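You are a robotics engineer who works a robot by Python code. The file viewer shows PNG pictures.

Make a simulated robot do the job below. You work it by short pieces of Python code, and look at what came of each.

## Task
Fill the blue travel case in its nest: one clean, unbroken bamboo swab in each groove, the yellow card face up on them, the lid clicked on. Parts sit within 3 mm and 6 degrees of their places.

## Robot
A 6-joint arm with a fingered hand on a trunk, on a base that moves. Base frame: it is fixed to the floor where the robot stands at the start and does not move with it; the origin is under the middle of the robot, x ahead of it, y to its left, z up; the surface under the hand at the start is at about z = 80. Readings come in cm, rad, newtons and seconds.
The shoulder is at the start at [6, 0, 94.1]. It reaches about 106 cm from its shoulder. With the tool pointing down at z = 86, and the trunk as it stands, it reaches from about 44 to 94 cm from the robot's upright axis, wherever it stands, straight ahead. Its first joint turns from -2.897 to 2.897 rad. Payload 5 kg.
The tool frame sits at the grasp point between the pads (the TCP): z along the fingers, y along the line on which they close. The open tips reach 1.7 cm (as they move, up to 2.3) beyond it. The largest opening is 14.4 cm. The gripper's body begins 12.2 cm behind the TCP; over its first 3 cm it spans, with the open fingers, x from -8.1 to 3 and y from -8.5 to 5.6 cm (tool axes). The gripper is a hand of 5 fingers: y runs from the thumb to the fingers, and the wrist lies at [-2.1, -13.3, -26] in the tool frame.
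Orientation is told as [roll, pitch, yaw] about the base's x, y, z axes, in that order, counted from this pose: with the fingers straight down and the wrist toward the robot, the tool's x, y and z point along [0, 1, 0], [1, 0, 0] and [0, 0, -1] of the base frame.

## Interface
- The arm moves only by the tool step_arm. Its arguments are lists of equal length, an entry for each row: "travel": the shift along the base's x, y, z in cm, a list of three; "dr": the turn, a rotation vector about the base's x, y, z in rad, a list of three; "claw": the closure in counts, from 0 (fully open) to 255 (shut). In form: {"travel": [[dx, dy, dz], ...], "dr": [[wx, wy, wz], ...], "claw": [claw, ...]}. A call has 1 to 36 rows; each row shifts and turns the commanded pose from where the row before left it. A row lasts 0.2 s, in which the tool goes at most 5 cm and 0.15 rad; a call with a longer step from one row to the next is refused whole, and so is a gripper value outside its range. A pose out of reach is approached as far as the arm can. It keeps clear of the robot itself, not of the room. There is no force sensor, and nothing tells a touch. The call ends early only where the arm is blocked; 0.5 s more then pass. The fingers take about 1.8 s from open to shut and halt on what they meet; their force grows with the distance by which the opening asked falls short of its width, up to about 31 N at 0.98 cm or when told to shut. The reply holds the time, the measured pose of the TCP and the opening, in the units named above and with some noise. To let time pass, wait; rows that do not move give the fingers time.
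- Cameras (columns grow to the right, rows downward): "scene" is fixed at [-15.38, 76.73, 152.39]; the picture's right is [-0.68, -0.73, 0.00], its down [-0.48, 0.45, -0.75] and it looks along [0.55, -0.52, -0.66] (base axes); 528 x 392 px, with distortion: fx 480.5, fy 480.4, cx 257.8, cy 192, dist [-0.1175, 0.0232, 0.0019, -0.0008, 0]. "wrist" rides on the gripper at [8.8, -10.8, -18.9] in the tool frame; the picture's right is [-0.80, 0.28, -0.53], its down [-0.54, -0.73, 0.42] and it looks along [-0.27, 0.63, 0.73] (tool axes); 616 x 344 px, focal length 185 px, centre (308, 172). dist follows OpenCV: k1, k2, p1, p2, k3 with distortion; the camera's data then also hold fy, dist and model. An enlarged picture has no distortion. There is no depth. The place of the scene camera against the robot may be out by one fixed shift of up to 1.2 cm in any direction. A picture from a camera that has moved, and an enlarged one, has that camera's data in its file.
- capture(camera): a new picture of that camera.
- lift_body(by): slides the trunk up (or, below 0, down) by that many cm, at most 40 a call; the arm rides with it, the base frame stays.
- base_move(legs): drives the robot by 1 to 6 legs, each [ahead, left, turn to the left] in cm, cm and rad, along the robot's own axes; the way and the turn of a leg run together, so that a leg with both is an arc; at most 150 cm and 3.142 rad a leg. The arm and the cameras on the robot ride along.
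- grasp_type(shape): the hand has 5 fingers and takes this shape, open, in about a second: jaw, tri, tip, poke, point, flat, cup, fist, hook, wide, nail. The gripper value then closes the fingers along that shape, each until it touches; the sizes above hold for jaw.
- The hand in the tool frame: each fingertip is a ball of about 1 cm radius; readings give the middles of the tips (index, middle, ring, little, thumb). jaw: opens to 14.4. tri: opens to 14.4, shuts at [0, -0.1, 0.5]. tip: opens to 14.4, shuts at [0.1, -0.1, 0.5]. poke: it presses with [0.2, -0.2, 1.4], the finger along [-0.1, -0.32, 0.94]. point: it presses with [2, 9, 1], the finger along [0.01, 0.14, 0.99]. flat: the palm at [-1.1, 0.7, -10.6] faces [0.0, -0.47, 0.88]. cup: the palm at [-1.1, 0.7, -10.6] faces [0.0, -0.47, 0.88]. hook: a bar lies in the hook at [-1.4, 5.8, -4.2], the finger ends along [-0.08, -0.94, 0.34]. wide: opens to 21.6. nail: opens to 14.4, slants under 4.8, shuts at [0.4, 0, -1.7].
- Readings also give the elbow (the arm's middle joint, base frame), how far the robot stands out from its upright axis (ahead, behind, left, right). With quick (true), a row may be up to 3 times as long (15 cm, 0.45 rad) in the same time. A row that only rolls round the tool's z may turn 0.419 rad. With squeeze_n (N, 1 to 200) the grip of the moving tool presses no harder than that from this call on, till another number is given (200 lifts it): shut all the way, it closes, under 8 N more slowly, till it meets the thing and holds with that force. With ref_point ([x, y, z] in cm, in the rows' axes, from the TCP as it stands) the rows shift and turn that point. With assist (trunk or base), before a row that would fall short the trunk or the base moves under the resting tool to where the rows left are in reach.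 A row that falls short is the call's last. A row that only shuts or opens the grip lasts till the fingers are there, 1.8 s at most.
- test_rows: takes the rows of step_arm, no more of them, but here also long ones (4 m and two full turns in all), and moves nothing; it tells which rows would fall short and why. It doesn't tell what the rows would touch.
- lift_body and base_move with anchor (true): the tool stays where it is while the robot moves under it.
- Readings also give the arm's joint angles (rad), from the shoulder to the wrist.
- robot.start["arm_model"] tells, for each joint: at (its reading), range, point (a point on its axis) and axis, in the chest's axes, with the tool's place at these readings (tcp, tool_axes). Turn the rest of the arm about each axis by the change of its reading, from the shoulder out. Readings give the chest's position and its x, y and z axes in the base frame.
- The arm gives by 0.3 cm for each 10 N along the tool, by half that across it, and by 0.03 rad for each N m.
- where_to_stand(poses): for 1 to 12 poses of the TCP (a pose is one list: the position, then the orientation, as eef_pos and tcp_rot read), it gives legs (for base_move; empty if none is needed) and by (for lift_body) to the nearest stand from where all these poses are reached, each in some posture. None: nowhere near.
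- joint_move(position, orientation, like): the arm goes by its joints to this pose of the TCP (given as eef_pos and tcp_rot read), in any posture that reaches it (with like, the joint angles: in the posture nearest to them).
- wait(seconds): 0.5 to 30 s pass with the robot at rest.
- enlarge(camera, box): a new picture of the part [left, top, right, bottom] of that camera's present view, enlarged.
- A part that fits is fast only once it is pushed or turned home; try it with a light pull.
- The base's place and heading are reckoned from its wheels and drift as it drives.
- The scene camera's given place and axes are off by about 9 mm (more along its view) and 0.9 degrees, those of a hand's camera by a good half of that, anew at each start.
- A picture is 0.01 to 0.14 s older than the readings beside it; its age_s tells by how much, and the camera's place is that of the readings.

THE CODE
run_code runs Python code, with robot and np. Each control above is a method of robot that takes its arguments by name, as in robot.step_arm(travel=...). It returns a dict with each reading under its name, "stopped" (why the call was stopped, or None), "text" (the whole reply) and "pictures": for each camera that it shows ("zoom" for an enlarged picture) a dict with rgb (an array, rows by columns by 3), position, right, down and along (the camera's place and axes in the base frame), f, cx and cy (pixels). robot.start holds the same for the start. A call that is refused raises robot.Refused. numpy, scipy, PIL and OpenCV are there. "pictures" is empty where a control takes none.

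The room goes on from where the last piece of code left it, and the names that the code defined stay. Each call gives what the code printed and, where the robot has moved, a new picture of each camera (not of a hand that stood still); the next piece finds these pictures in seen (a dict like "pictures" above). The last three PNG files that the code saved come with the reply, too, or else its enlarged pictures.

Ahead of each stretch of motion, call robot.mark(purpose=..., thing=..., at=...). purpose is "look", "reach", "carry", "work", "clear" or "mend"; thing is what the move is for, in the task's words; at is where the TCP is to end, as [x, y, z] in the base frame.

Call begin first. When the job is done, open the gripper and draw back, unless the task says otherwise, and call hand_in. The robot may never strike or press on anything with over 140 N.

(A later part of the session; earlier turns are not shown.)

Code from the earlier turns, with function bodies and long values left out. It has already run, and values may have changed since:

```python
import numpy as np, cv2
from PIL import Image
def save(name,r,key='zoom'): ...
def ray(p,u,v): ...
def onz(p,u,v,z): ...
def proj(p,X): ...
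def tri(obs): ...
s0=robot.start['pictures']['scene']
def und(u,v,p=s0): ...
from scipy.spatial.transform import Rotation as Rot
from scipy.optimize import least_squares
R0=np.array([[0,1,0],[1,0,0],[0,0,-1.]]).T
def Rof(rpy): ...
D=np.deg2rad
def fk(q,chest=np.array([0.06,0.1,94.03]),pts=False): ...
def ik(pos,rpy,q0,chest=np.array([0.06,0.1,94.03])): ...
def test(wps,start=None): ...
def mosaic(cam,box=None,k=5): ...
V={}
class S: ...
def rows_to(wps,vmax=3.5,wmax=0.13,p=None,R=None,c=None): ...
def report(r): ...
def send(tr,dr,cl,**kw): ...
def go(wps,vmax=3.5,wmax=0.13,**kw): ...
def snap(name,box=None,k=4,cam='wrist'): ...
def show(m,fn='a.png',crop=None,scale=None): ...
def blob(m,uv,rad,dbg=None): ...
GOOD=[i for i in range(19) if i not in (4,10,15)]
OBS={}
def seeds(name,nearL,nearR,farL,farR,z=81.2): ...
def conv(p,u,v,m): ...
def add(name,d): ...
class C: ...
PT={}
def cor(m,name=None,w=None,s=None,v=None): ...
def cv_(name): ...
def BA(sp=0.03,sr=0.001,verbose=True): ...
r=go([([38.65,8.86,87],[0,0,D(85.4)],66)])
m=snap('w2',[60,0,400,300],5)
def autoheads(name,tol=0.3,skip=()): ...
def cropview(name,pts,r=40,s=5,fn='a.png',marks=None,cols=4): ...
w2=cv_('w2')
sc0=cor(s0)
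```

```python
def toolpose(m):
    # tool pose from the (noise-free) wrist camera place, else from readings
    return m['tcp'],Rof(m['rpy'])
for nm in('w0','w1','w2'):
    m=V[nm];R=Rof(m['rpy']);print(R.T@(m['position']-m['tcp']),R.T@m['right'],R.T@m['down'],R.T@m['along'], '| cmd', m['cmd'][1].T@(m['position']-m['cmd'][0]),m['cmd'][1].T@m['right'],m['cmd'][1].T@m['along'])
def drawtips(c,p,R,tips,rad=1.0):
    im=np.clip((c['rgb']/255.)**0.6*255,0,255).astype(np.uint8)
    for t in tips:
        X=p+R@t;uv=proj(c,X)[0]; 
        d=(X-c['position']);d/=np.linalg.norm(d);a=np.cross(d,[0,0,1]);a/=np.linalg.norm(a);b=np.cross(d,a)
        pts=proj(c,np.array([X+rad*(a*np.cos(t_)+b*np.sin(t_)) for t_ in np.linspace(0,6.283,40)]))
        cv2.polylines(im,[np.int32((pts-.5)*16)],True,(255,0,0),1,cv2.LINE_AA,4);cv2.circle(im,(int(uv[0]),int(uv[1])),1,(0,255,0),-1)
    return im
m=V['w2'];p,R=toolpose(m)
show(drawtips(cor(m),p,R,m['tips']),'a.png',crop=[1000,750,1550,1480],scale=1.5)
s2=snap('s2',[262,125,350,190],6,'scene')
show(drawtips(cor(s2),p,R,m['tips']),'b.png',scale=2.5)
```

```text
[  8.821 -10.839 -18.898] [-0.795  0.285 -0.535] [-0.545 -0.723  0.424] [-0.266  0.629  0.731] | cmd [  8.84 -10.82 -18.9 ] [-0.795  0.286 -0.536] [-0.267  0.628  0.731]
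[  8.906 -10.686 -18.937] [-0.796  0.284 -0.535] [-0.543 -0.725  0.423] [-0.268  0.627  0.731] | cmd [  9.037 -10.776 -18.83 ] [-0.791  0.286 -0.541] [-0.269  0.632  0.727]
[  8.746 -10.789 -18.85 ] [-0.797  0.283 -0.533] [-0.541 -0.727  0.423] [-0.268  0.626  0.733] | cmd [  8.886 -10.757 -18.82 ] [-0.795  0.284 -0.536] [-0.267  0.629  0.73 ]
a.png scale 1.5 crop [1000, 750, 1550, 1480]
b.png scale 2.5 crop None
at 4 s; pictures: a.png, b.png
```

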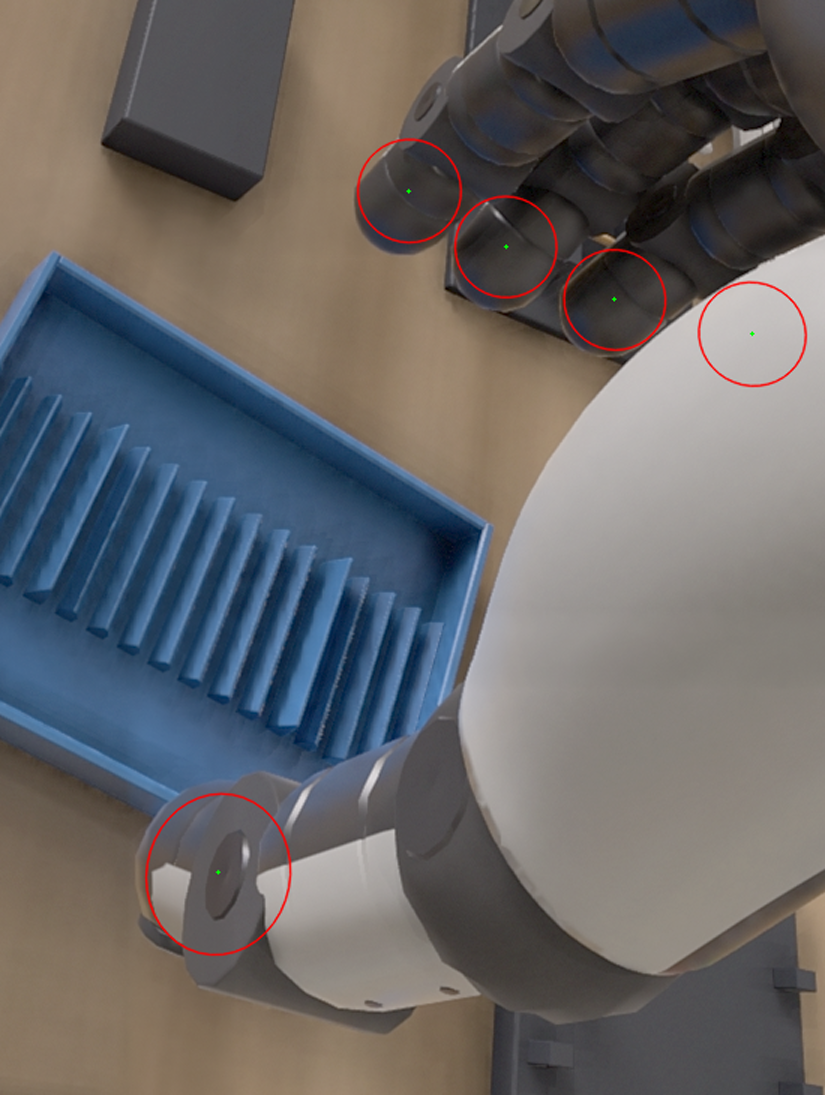

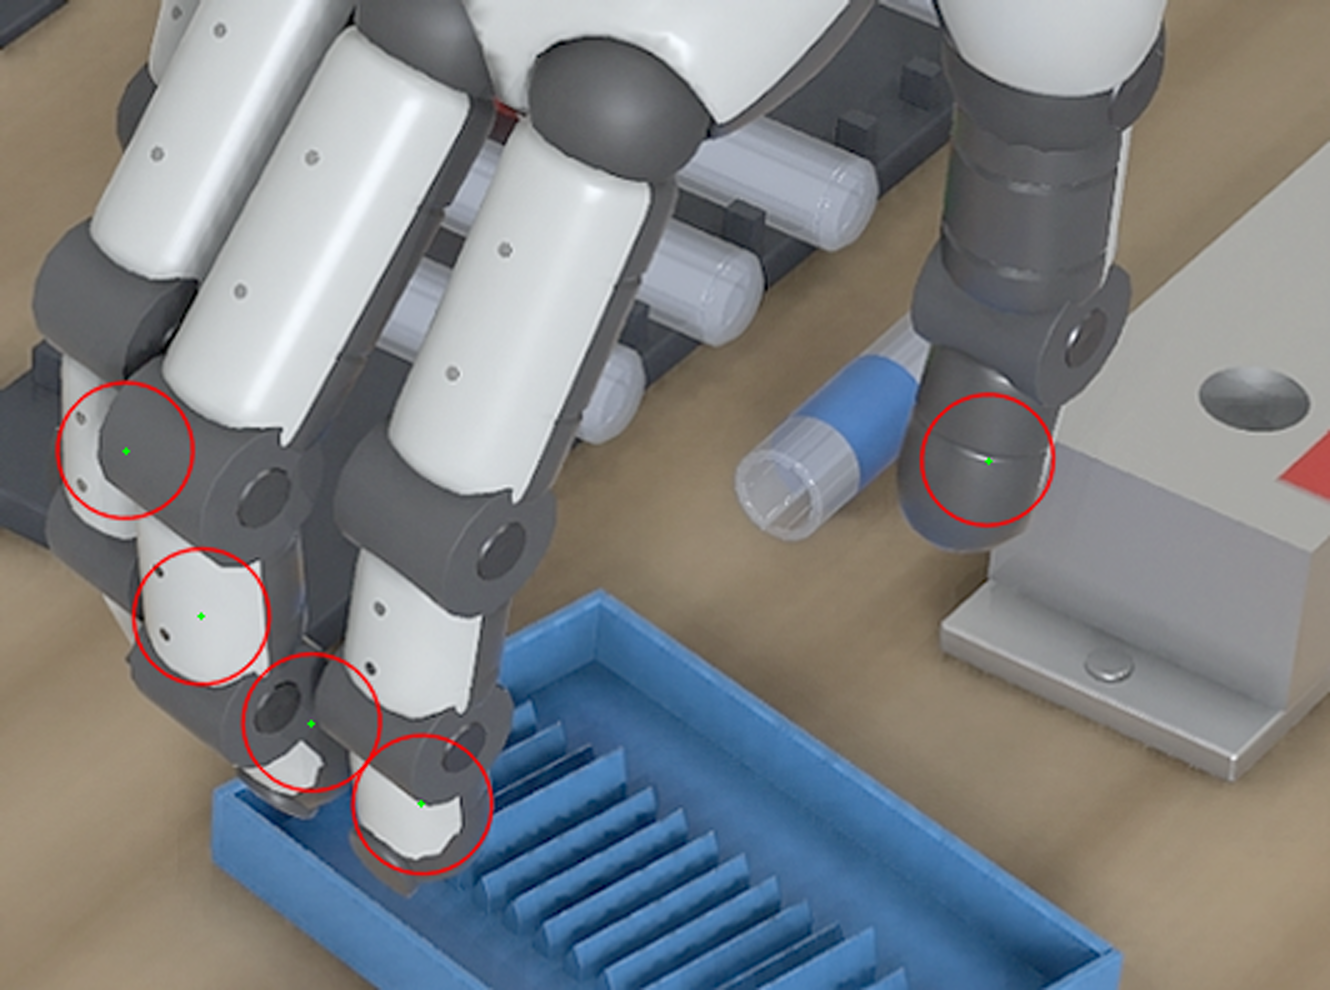

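```python
CT=[]
_send=send
def send(tr,dr,cl,**kw):
    r=_send(tr,dr,cl,**kw)
    p=r['pictures'].get('wrist')
    if p is not None:
        R=Rof(r['tcp_rot']);A=np.c_[p['right'],p['down'],p['along']]
        CT.append((R.T@(p['position']-r['eef_pos']),R.T@A))
    return r
for nm in('w0','w1','w2'):
    m=V[nm];R=Rof(m['rpy']);CT.append((R.T@(m['position']-m['tcp']),R.T@np.c_[m['right'],m['down'],m['along']]))
def toolfrom(p):
    t=np.mean([c[0] for c in CT],0);U,_,Vt=np.linalg.svd(np.mean([c[1] for c in CT],0));Q=U@Vt
    A=np.c_[p['right'],p['down'],p['along']];U,_,Vt=np.linalg.svd(A);R=U@Vt@Q.T
    return p['position']-R@t,R
def rpy(R): return Rot.from_matrix(R@R0.T).as_euler('xyz')
def true():
    p,R=toolfrom(S.last['pictures']['wrist']); print('  true',p,np.rad2deg(rpy(R)),'err',p-S.p); return p,R
r=go([([38.82,8.8,83],[0,0,D(85.5)],70,2.5),([38.82,8.8,81.78],[0,0,D(85.5)],70,0.8)])
true()
r=send([[0,0,0]],[[0,0,0]],[255],squeeze_n=12)
true();print(r['fingertips'])
s3=snap('s3',[262,140,350,206],6,'scene');show(s3,'a.png',scale=2)
m=snap('w3',[225,140,345,280],5);show(m,'b.png',scale=1.5)
```

```text
t 5.0 pos [38.74, 8.81, 81.83] rot [0.001, -0.001, 1.491] w 10.41 cmd [38.82  8.8  81.78] stopped None
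Traceback (most recent call last):
  File "code19", line 21, in <module>
    true()
    ~~~~^^
  File "code19", line 19, in true
    p,R=toolfrom(S.last['pictures']['wrist']); print('  true',p,np.rad2deg(rpy(R)),'err',p-S.p); return p,R
                 ~~~~~~~~~~~~~~~~~~^^^^^^^^^
KeyError: 'wrist'
at 5 s; pictures: scene, wrist
```

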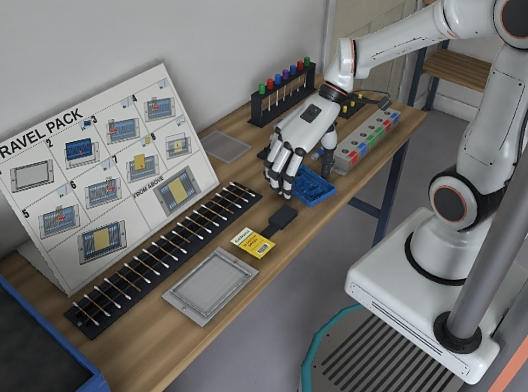

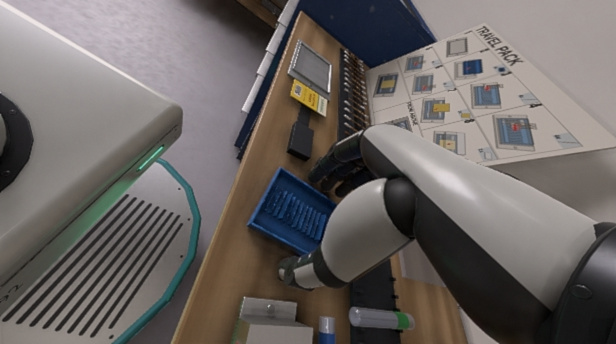

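```python
def send(tr,dr,cl,**kw):
    r=_send(tr,dr,cl,**kw); logcam(); return r
def logcam():
    r=S.last
    p=robot.capture(camera='wrist')['pictures']['wrist'];S.wp=p
    R=Rof(r['tcp_rot']);A=np.c_[p['right'],p['down'],p['along']]
    CT.append((R.T@(p['position']-r['eef_pos']),R.T@A))
def true(v=True):
    p,R=toolfrom(S.wp)
    if v: print('  true',p,np.rad2deg(rpy(R)),'err',p-S.p)
    return p,R
logcam();p,R=true();print(S.last['fingertips'])
s3=snap('s3',[262,140,350,206],6,'scene');show(s3,'a.png',scale=2)
m=snap('w3',[235,60,345,300],5);show(m,'b.png',scale=1.3)
```

```text
true [38.75   8.711 81.678] [ 0.075 -0.071 85.416] err [-0.07  -0.089 -0.102]
[[0.81, 6.16, 0.52], [-1.48, 6.35, 0.46], [-3.91, 6.4, -0.04], [-6.06, 6.54, -1.96], [0.06, -6.27, 0.42]]
a.png scale 2 crop None
b.png scale 1.3 crop None
at 5 s; pictures: a.png, b.png
```

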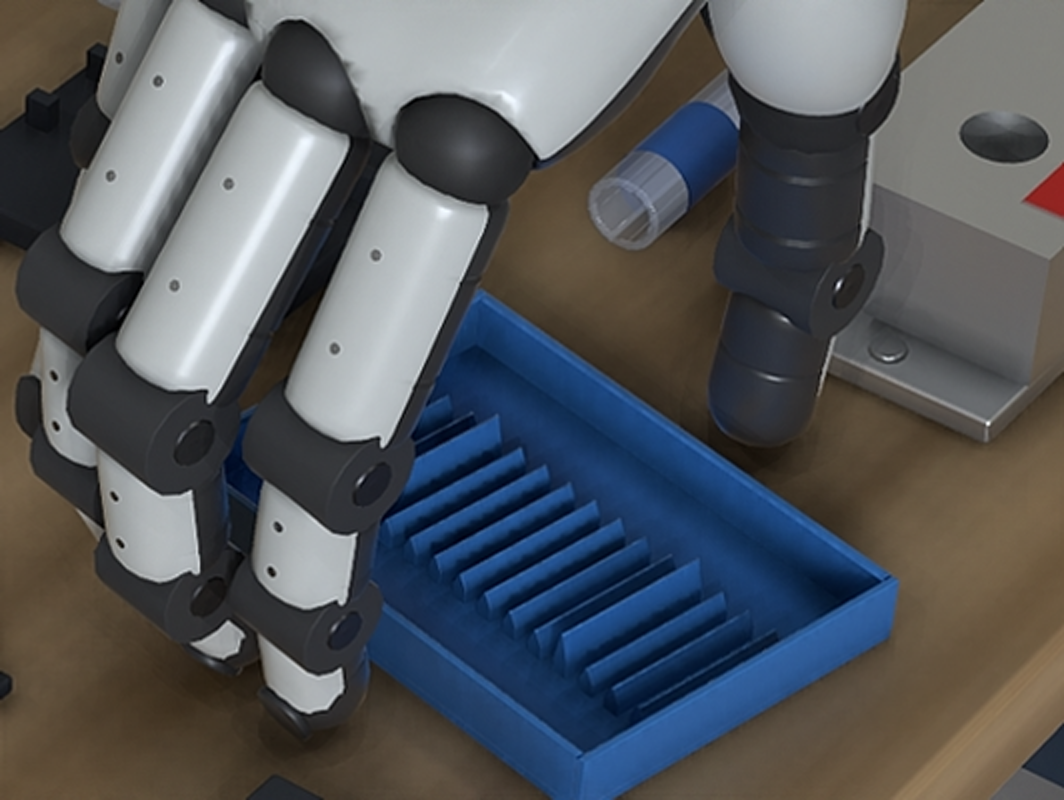

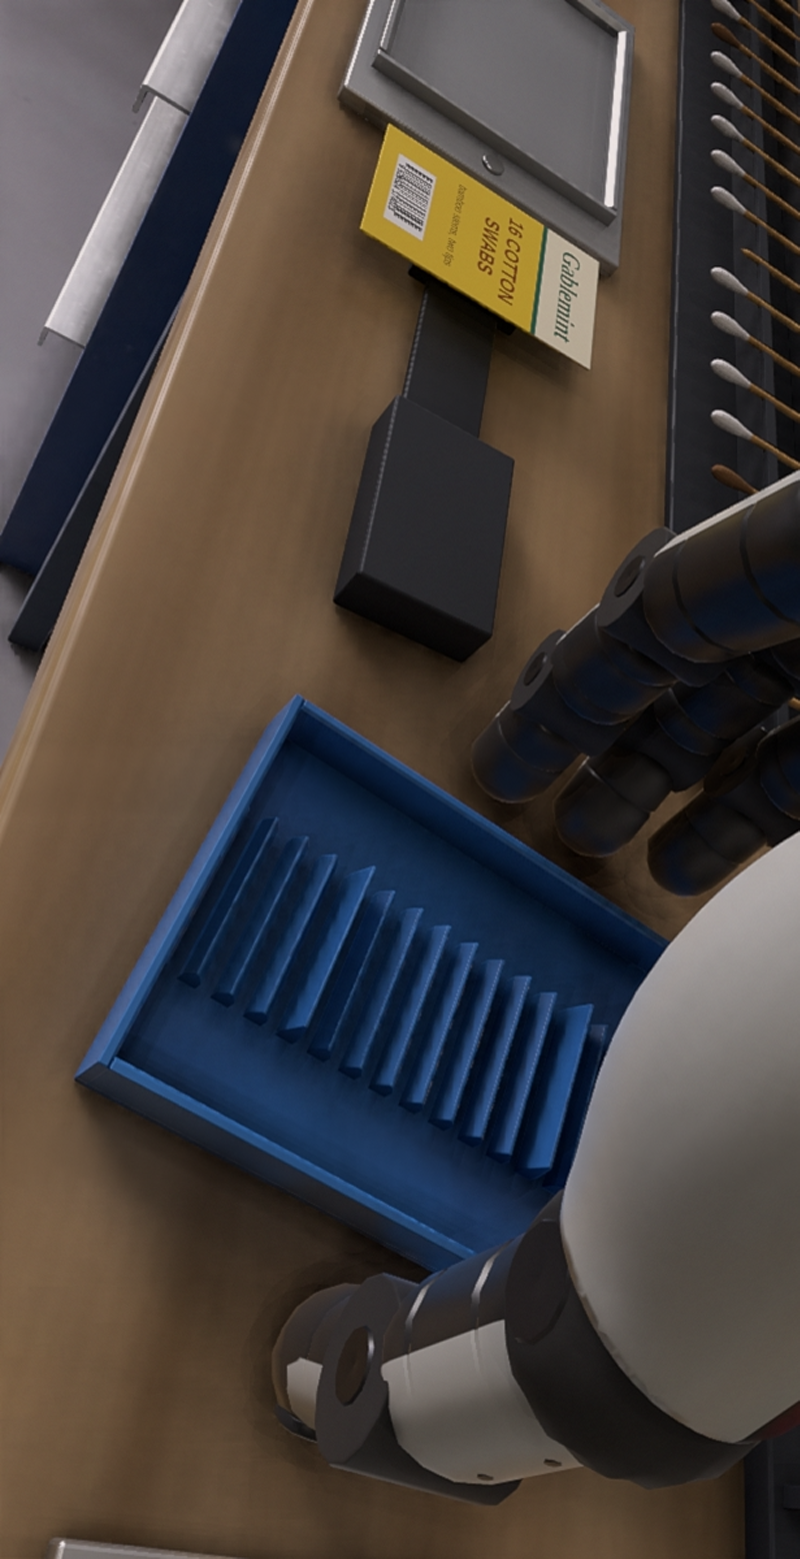

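```python
r=send([[0,0,0]],[[0,0,0]],[255],squeeze_n=12)
true();print(r['fingertips'])
s3=snap('s4',[262,140,350,206],6,'scene');show(s3,'a.png',scale=2)
m=snap('w4',[235,155,345,285],5);show(m,'b.png',scale=1.5)
```

```text
t 6.5 pos [38.74, 8.78, 81.84] rot [-0.001, 0.001, 1.491] w 7.86 cmd [38.82  8.8  81.78] stopped None
  true [38.748  8.704 81.724] [-0.01  -0.026 85.391] err [-0.072 -0.096 -0.056]
[[0.78, 4.6, 0.54], [-1.54, 4.76, 0.58], [-3.87, 4.63, -0.01], [-5.99, 4.65, -1.63], [0.07, -5.24, 0.39]]
a.png scale 2 crop None
b.png scale 1.5 crop None
at 7 s; pictures: scene, wrist, a.png, b.png
```

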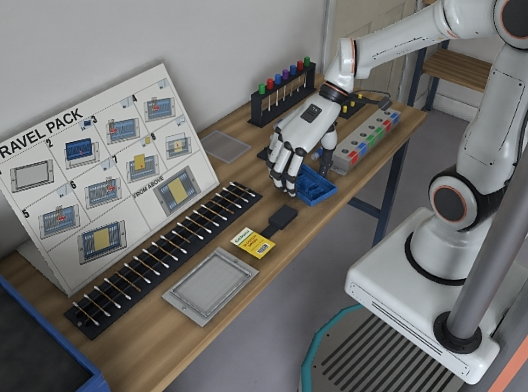

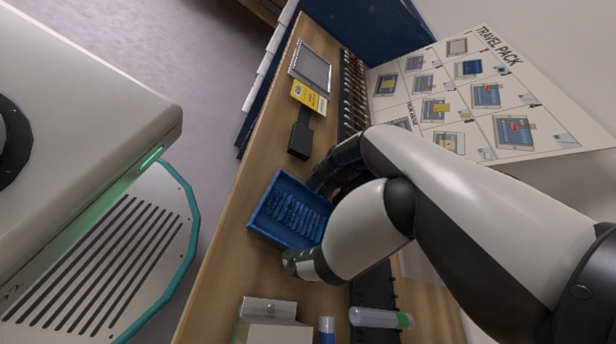

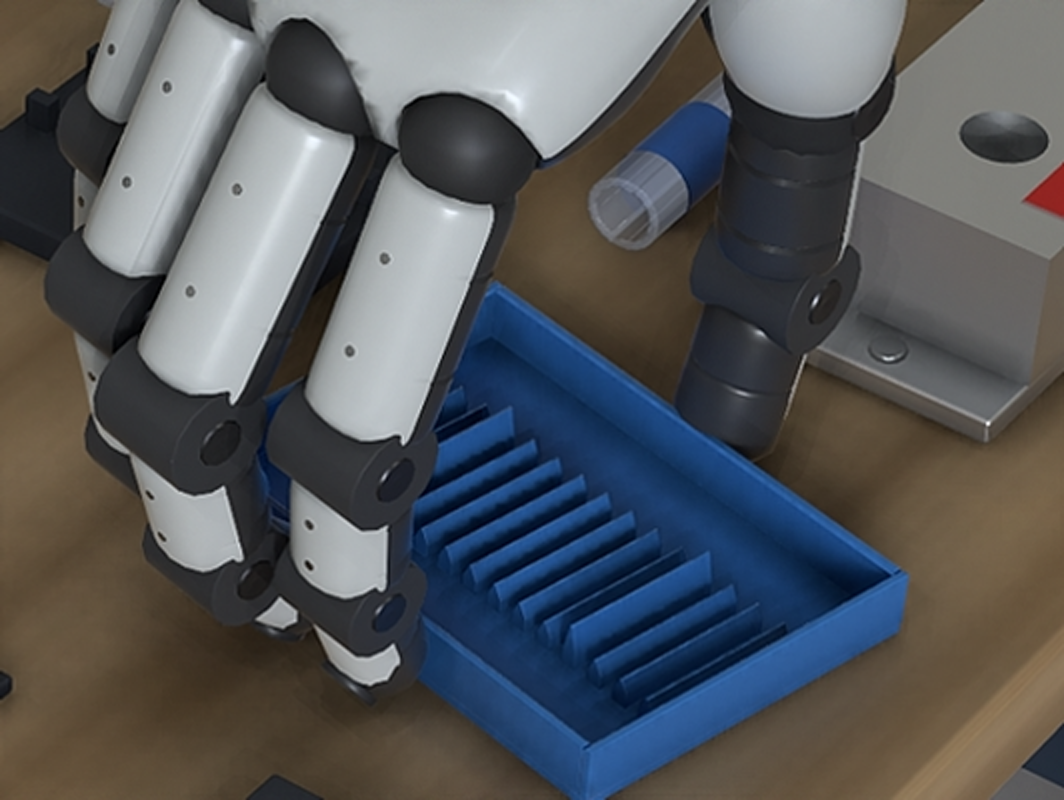

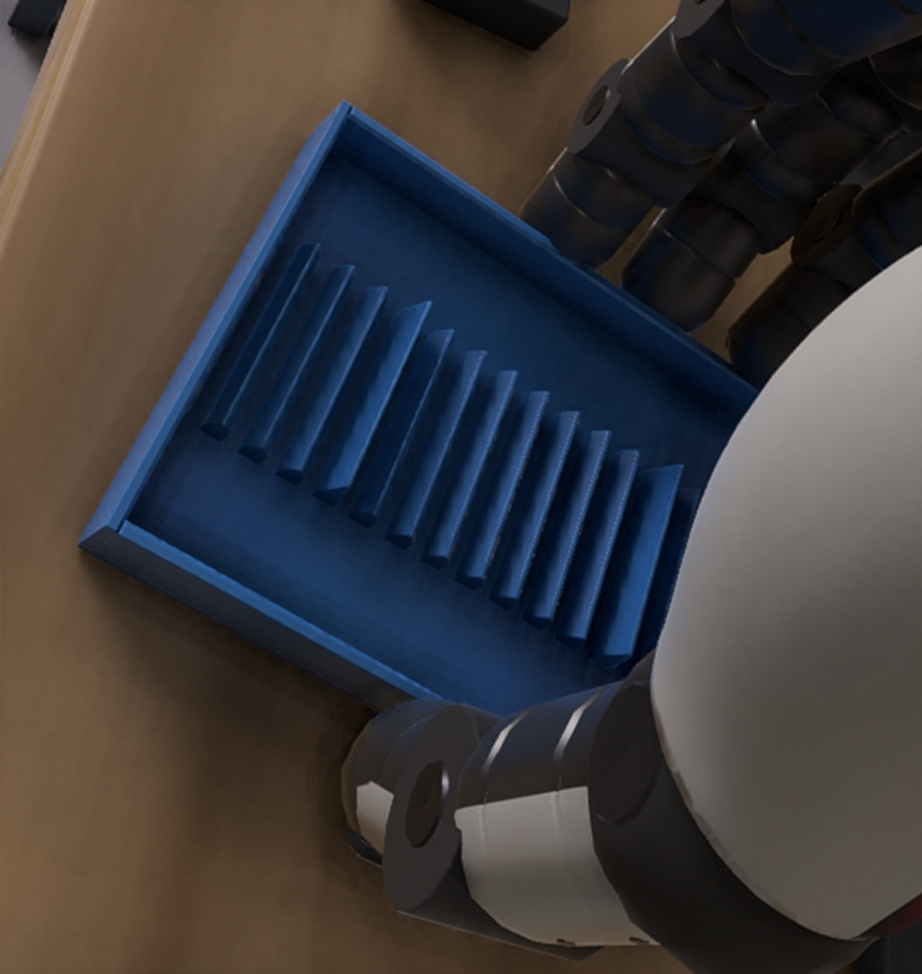

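```python
robot.mark(purpose='carry',thing='blue travel case',at=[31.85,43.15,82.3])
r=go([([38.7,9.5,85.5],[0,0,D(85.5)],None,1.6),([32.2,41.5,86.5],[0,0,D(10)],None,3.5),([31.85,43.15,83.8],[0,0,D(8.1)],None,1.2)])
true();print(r['fingertips'])
s5=snap('s5',[150,225,270,335],6,'scene');show(s5,'a.png',scale=1.6)
m=snap('w5',[150,20,420,320],5);show(m,'b.png')
```

```text
t 12.0 pos [31.79, 42.99, 83.92] rot [0.002, -0.002, 0.14] w 7.58 cmd [31.85 43.15 83.8 ] stopped None
  true [31.781 42.932 83.967] [ 0.033 -0.03   7.979] err [-0.069 -0.218  0.167]
[[0.8, 4.72, 0.5], [-1.61, 4.64, 0.48], [-3.84, 4.6, 0.08], [-6.02, 4.52, -1.72], [0.03, -5.24, 0.34]]
a.png scale 1.6 crop None
b.png scale 1 crop None
at 12 s; pictures: scene, wrist, a.png, b.png
```

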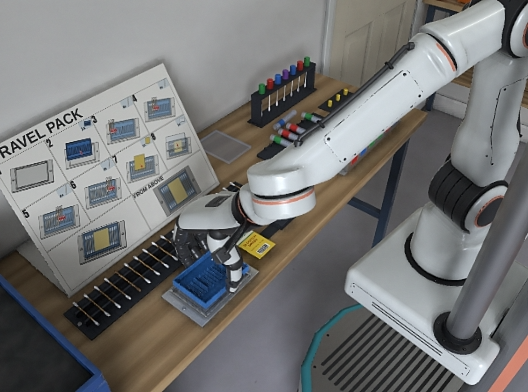

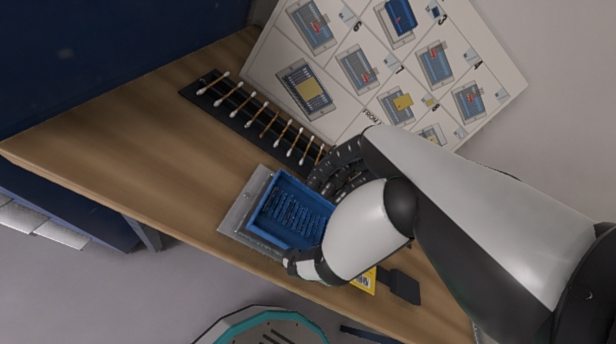

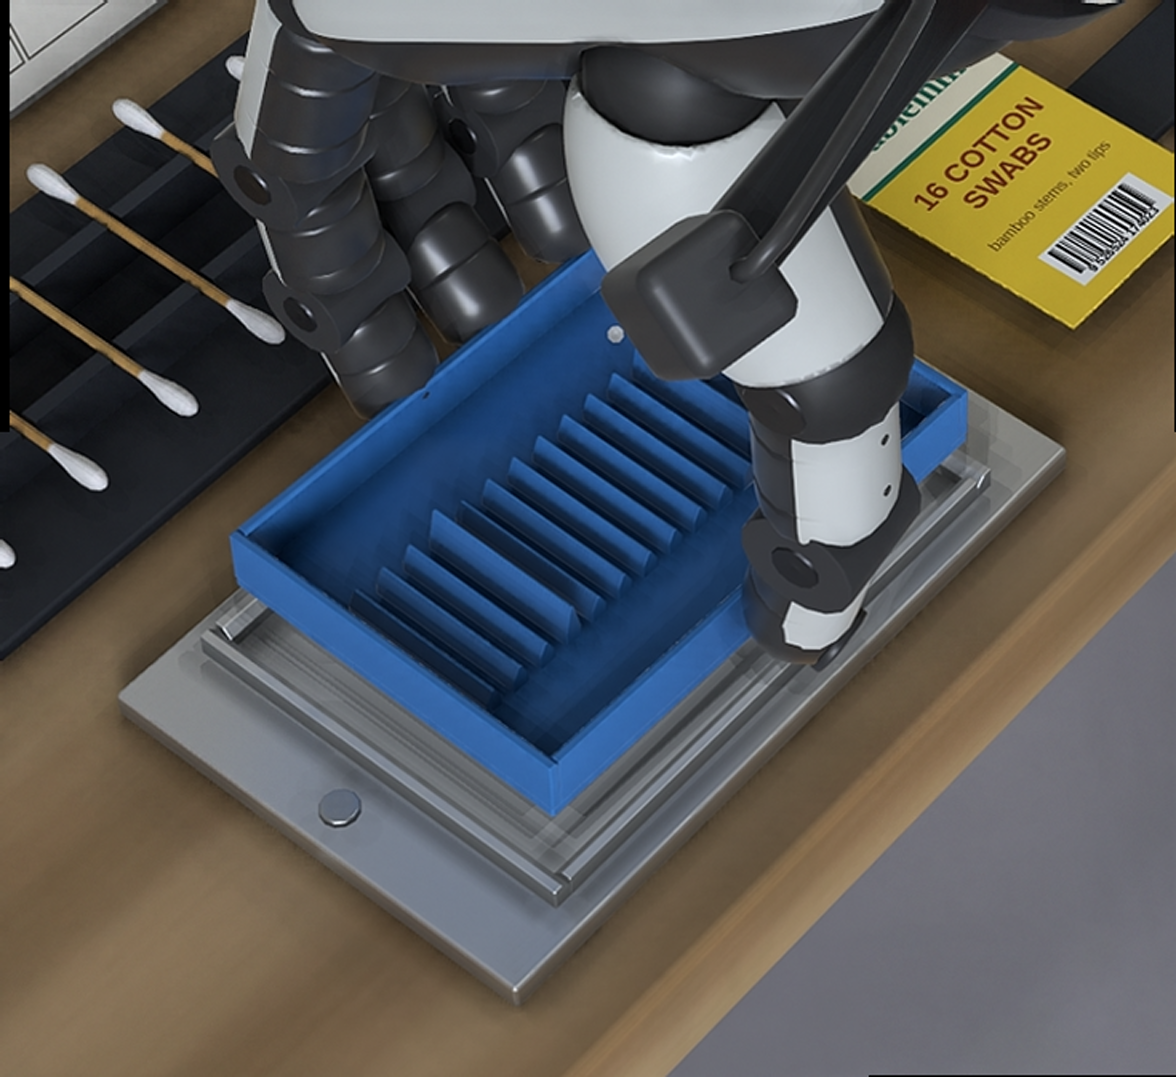

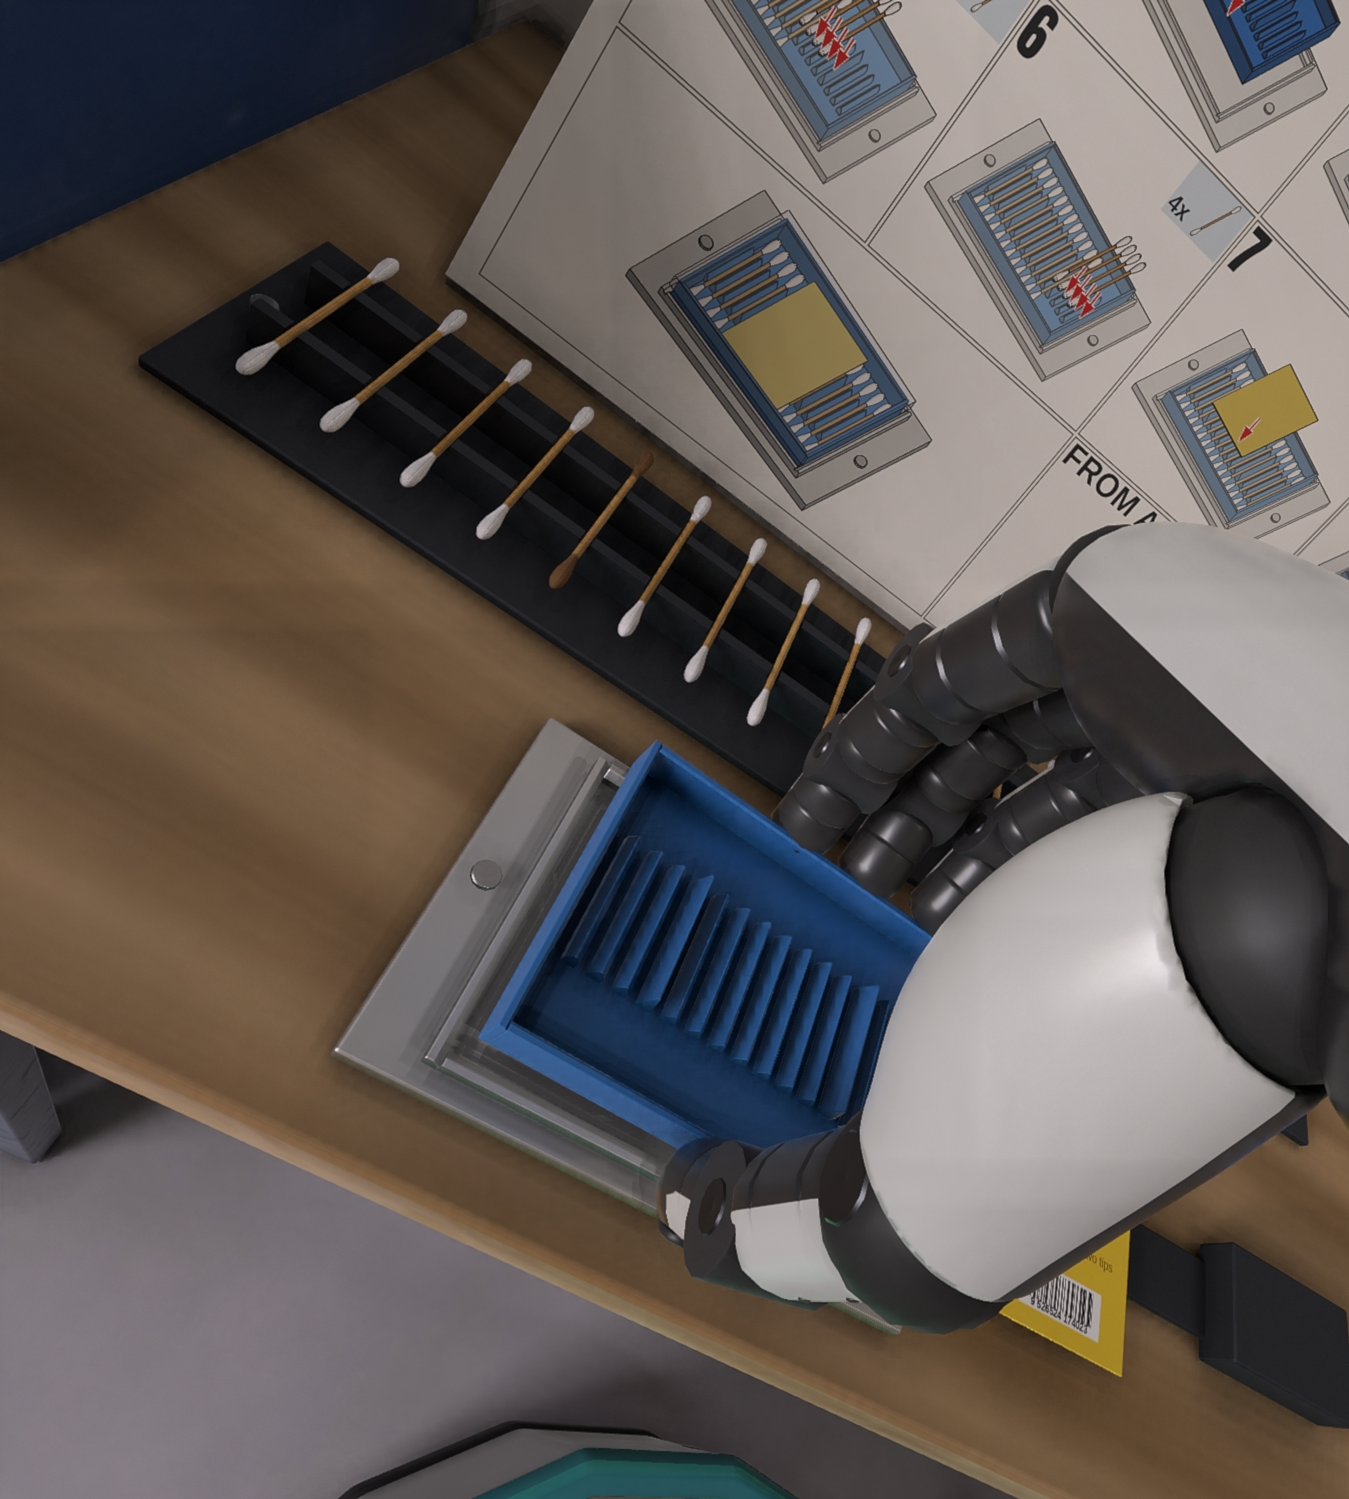

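```python
autoheads('w5',skip=[f'{e}{i}' for e in 'nf' for i in range(9,19)]+['n8'])
autoheads('w3',skip=[f'f{i}' for i in range(19)]+['n0','n1','n2','n3','n16','n17','n18'])
add('w5',{'pC':(705.5,242),'pD':(860.5,461.5),'nsL':(485.5,873.5),'nestFL':(551,718),'nestNL':(334,1051),'cardNR':(1122,1376)})
add('w3',{k:np.array(q)/1.3 for k,q in {'cardNL':(387,124),'cardNR':(360,229),'cardFR':(590,369),'cardFL':(599,262),'caseNL':(299,695),'caseNR':(100,1061),'botNR':(75,1078),'nsR':(492,163)}.items()})
BA()
for k in('botNR','nestFL','nestFR','nestNL','nestNR','nsL','nsR','n0','f0','n18','f18','cardFL'): print(k,PT[k])
print('pitch',np.linalg.norm(PT['n0']-PT['n18'])/18)
cropview('s5',[np.array(q)/1.6 for q in [(230,536),(554,767),(554,815),(968,391)]],fn='a.png',r=25,s=8)
cropview('w5',[(657,741),(497,1031),(481,1041),(551,718)],fn='b.png',r=25,s=8)
```

```text
w5 15 heads
w3 9 heads
w [-0.02  -0.216  0.082] [ 0.23  -0.371 -0.463] sd [0.215 0.177 0.283] [0.081 0.063 0.079]
s [ 0.459 -0.171  0.576] [ 0.174  0.443 -0.279]
s0 rms 0.4  []
w0 rms 0.52 [ 0.008  0.008 -0.013 -0.112  0.066 -1.68 ] []
w1 rms 0.4 [ 0.001 -0.046 -0.004 -1.223 -0.574  0.285] []
w2 rms 0.53 [-0.024 -0.031  0.001  0.148  0.554  0.73 ] []
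w3 rms 0.5 [ 0.016  0.075  0.024  0.188  0.145 -0.167] []
w5 rms 0.37 [-0.002  0.011 -0.007  0.584 -0.02   0.719] []
point sd [0.067 0.066 0.393]
botNR [32.657  5.099 79.847]
nestFL [35.419 51.664 80.303]
nestFR [37.763 35.952 80.304]
nestNL [25.216 50.2   80.3  ]
nestNR [27.543 34.458 80.28 ]
nsL [30.432 50.209 80.482]
nsR [32.508 35.959 80.481]
n0 [37.507 63.754 81.523]
f0 [43.499 64.625 81.523]
n18 [43.752 21.034 81.523]
f18 [49.745 21.909 81.523]
cardFL [36.662 33.779 81.253]
pitch 2.398547016419939
at 12 s; pictures: a.png, b.png
```

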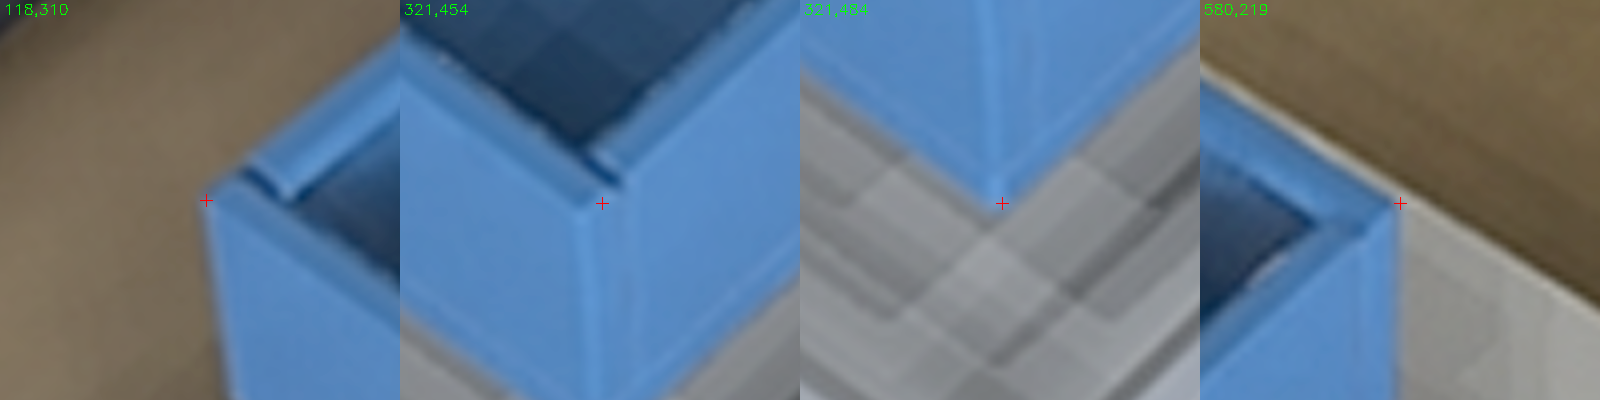

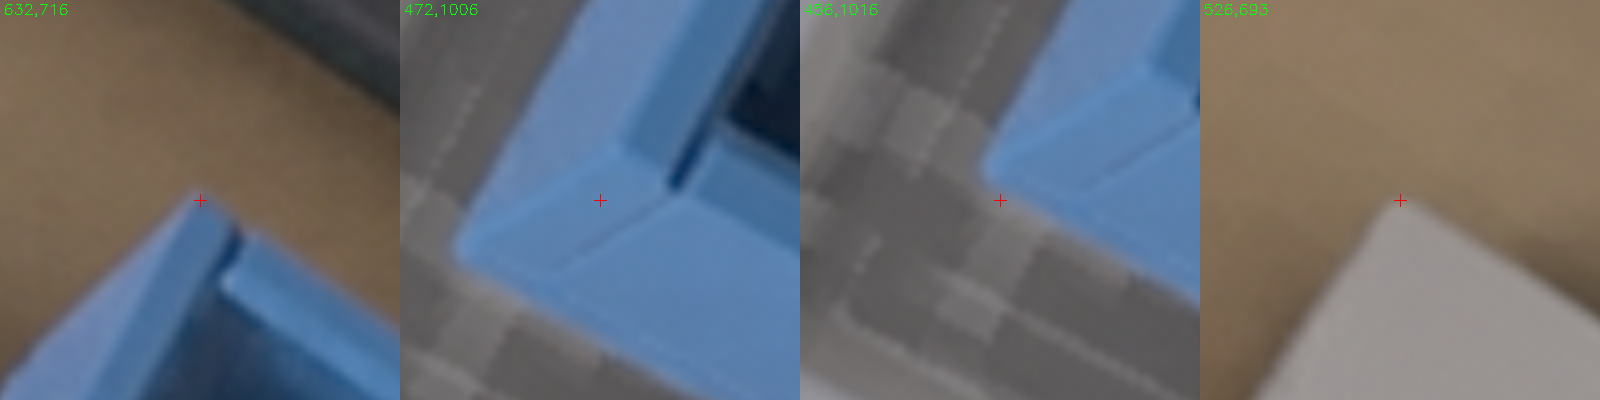

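```python
CL,CW,CH=11.6,8.3,1.4
def fitbox(obs,x0,tiltprior=None):
    def f(x):
        R=Rot.from_euler('xyz',x[3:6]).as_matrix()
        e=[proj(c,x[:3]+R@np.array(l))[0]-q for c,l,q in obs]
        e=np.concatenate(e)
        return e if tiltprior is None else np.r_[e,x[3:5]/tiltprior]
    s=least_squares(f,x0);return s.x,s.fun
s5c=cor(V['s5'],'s0');w5c=cv_('w5')
a,b=CW/2,CL/2
obs=[(s5c,(a,b,CH),(143.3,335)),(s5c,(-a,b,CH),(344,480)),(s5c,(-a,b,0),(346,511)),(s5c,(-a,-b,CH),(605.5,244.3)),
     (w5c,(a,b,CH),(657,739.3)),(w5c,(-a,b,CH),(499.3,1024.7)),(w5c,(-a,b,0),(478,1038))]
x,e=fitbox(obs,[31.5,43,82,0,0,D(8)]);print(x[:3],np.rad2deg(x[3:]),e.round(1))
NC=np.mean([PT[k] for k in('nestFL','nestFR','nestNL','nestNR')],0);print('nest',NC,(PT['nsL']+PT['nsR'])/2)
d=PT['nsL']-PT['nsR'];print(np.rad2deg(np.arctan2(-d[0],d[1])));d=PT['n0']-PT['n18'];print(np.rad2deg(np.arctan2(-d[0],d[1])));d=PT['nestFL']+PT['nestNL']-PT['nestFR']-PT['nestNR'];print(np.rad2deg(np.arctan2(-d[0],d[1])))
print([np.linalg.norm(PT[a]-PT[b]) for a,b in[('caseFL','caseNL'),('caseFR','caseNR'),('caseFL','caseFR'),('caseNL','caseNR')]])
print(robot.capture(camera='wrist')['pictures']['wrist']['position'],S.wp['position'],V['w5']['position'])
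```

```text
[31.475 42.859 81.976] [1.091 0.226 7.478] [-0.3 -1.  -0.7  0.  -0.1 -1.1 -1.3  0.1  0.   1.4 -0.7  0.3 -0.2  0.5]
nest [31.485 43.068 80.297] [31.47  43.084 80.481]
8.290098893302583
8.316518925598173
8.448804300283749
[np.float64(11.586428661516262), np.float64(11.606415923863587), np.float64(8.316948264089453), np.float64(8.272365070156859)]
[ 19.83  50.14 102.79] [ 19.83  50.14 102.79] [ 19.83  50.14 102.79]
at 12 s; pictures: none, as the robot has not moved
```

```python
p5,R5=true()
Rc=Rot.from_euler('xyz',x[3:6]).as_matrix(); case_t=R5.T@(x[:3]-p5); case_R=R5.T@Rc
Rn=Rot.from_euler('z',D(8.33)).as_matrix()
Rt=Rn@case_R.T; pt=np.array([31.48,43.08,80.95])-Rt@case_t
print(pt,np.rad2deg(rpy(Rt)))
r=go([(pt+[0.04,0.08,-0.05],Rt,None,0.5)])
p,R=true();print('case',p+R@case_t,np.rad2deg(Rot.from_matrix(R@case_R).as_euler('xyz')))
s5=snap('s6',[160,243,262,330],6,'scene');show(s5,'a.png',scale=1.6)
```

```text
true [31.781 42.932 83.967] [ 0.033 -0.03   7.979] err [-0.069 -0.218  0.167]
[31.773 43.194 82.941] [-1.06  -0.246  8.836]
t 12.7 pos [31.84, 43.19, 82.89] rot [-0.019, -0.003, 0.156] w 7.58 cmd [31.813 43.274 82.891] stopped None
  true [31.749 43.124 82.866] [-1.054  0.017  9.033] err [-0.063 -0.15  -0.025]
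case [31.448 43.008 80.876] [0.004 0.263 8.527]
a.png scale 1.6 crop None
at 13 s; pictures: scene, wrist, a.png
```

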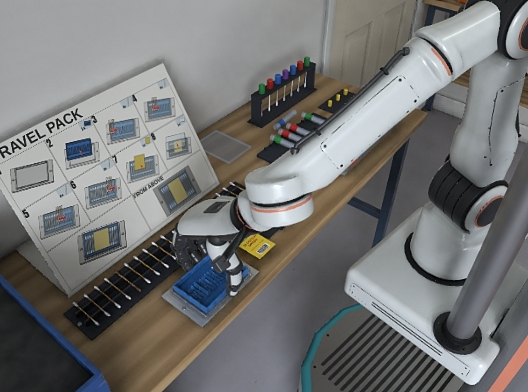

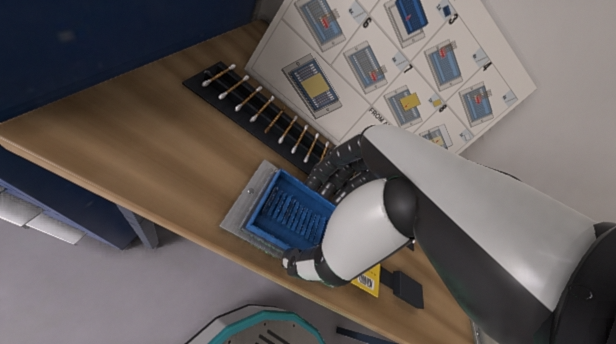

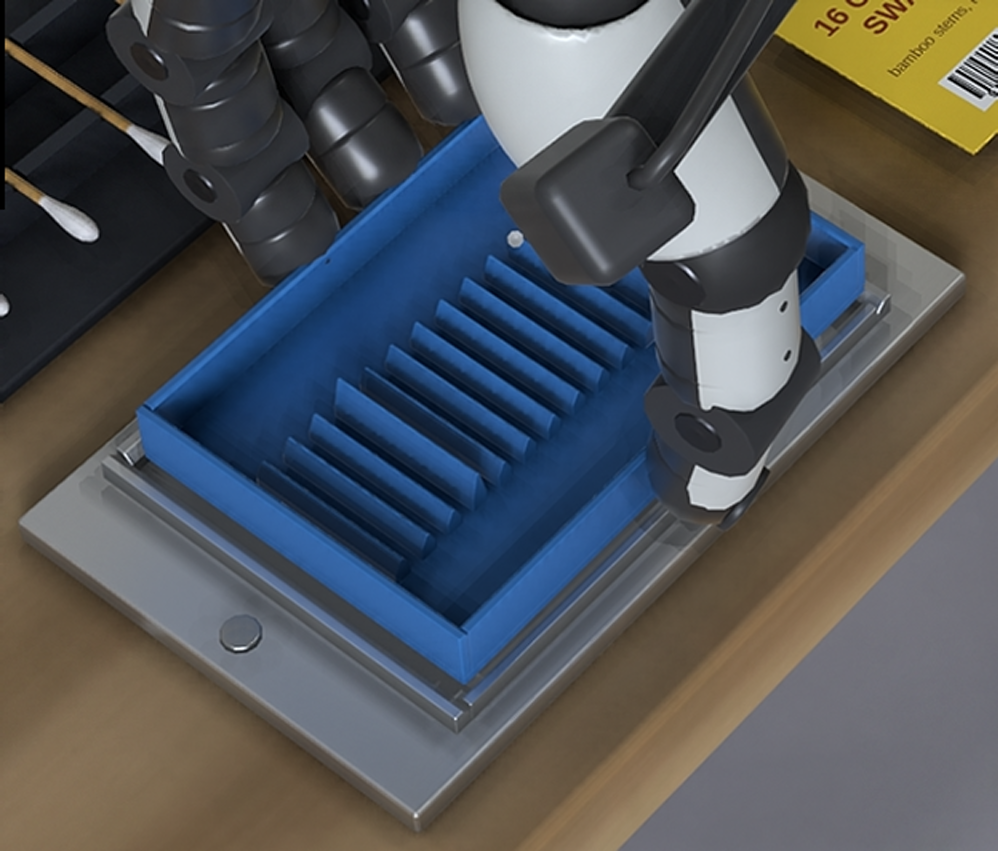

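```python
r=go([(S.p+[0.03,0.06,-0.58],S.R,None,0.3)])
p,R=true();print('case',p+R@case_t,np.rad2deg(Rot.from_matrix(R@case_R).as_euler('xyz')))
s5=snap('s7',[160,243,262,330],6,'scene');show(s5,'a.png',scale=1.6)
c=cor(s5,'s0')
print([proj(c,np.array([31.48,43.08,80.3])+Rn@np.array(l))[0]*1.6 for l in[(a,b,CH),(-a,b,CH),(-a,-b,CH)]] if False else [proj(c,np.array([31.48,43.08,80.3])+Rn@np.array(l))[0]*1.6 for l in[(CW/2,CL/2,CH),(-CW/2,CL/2,CH),(-CW/2,-CL/2,CH)]])
```

```text
t 13.7 pos [31.91, 43.22, 82.5] rot [-0.019, -0.005, 0.156] w 7.58 cmd [31.843 43.334 82.311] stopped None
  true [31.879 43.245 82.435] [-1.101 -0.308  8.867] err [ 0.036 -0.09   0.124]
case [31.589 43.129 80.444] [-0.04  -0.062  8.361]
a.png scale 1.6 crop None
[array([129.916, 430.92 ]), array([451.644, 661.869]), array([857.239, 272.29 ])]
at 14 s; pictures: scene, wrist, a.png
```

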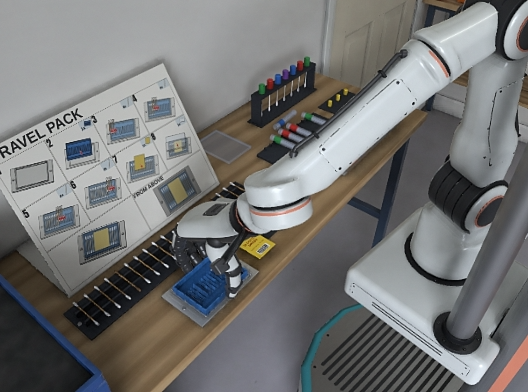

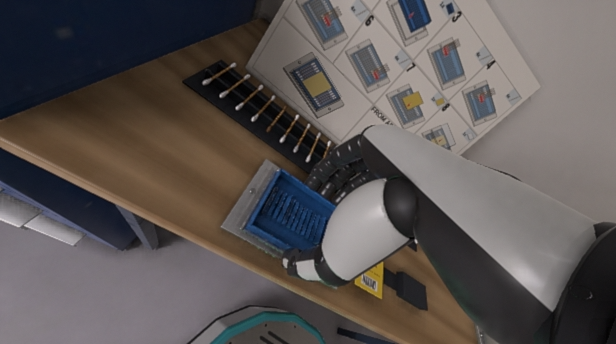

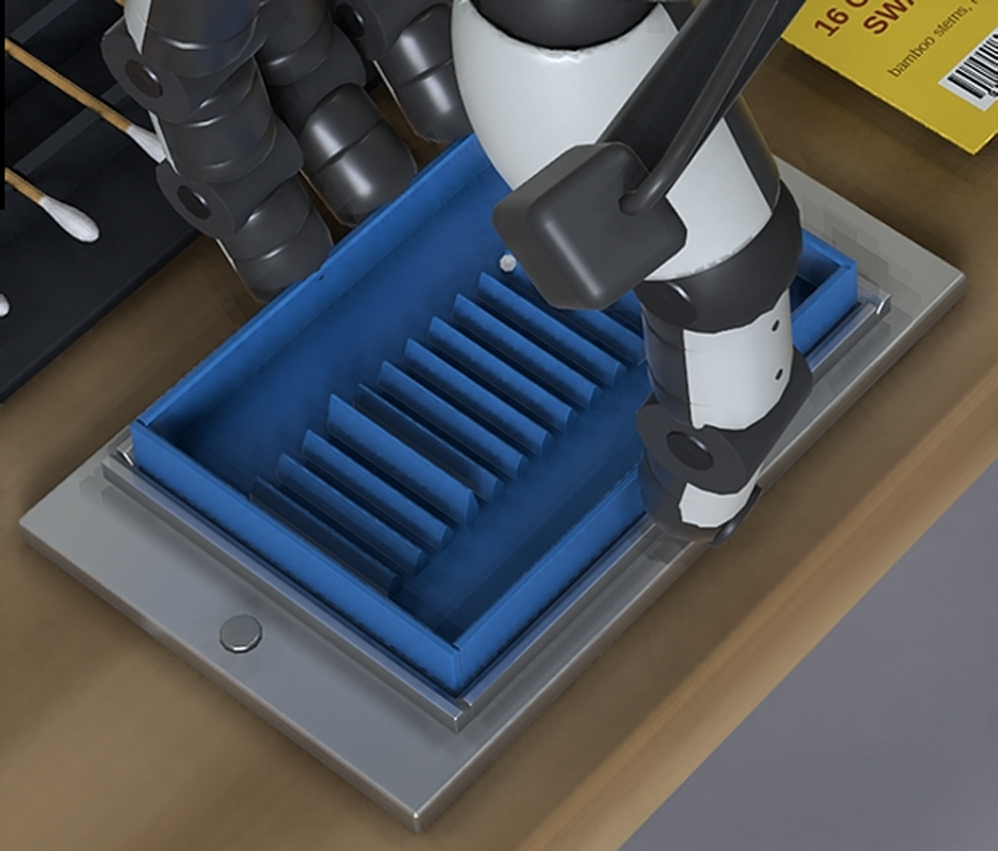

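```python
robot.mark(purpose='clear',thing='blue travel case',at=[32.5,44,89])
r=send([[0,0,0]],[[0,0,0]],[72])
s5=snap('s8',[160,243,262,330],6,'scene');show(s5,'a.png',scale=1.6)
r=go([(S.p+[0,0,3],S.R,None,1.6),([33,45,90],[0,0,D(53)],None,3)])
true()
s5=snap('s9',[160,243,262,330],6,'scene');show(s5,'b.png',scale=1.6)
m=snap('w6',[130,30,400,330],5);show(m,'c.png')
```

```text
t 14.9 pos [31.83, 43.2, 82.36] rot [-0.019, -0.003, 0.156] w 10.57 cmd [31.843 43.334 82.311] stopped None
a.png scale 1.6 crop None
t 17.1 pos [32.91, 45.01, 90.03] rot [-0.004, -0.001, 0.926] w 10.53 cmd [33. 45. 90.] stopped None
  true [33.012 45.003 90.001] [-0.179 -0.168 53.076] err [0.012 0.003 0.001]
b.png scale 1.6 crop None
c.png scale 1 crop None
at 17 s; pictures: scene, wrist, a.png, b.png, c.png
```

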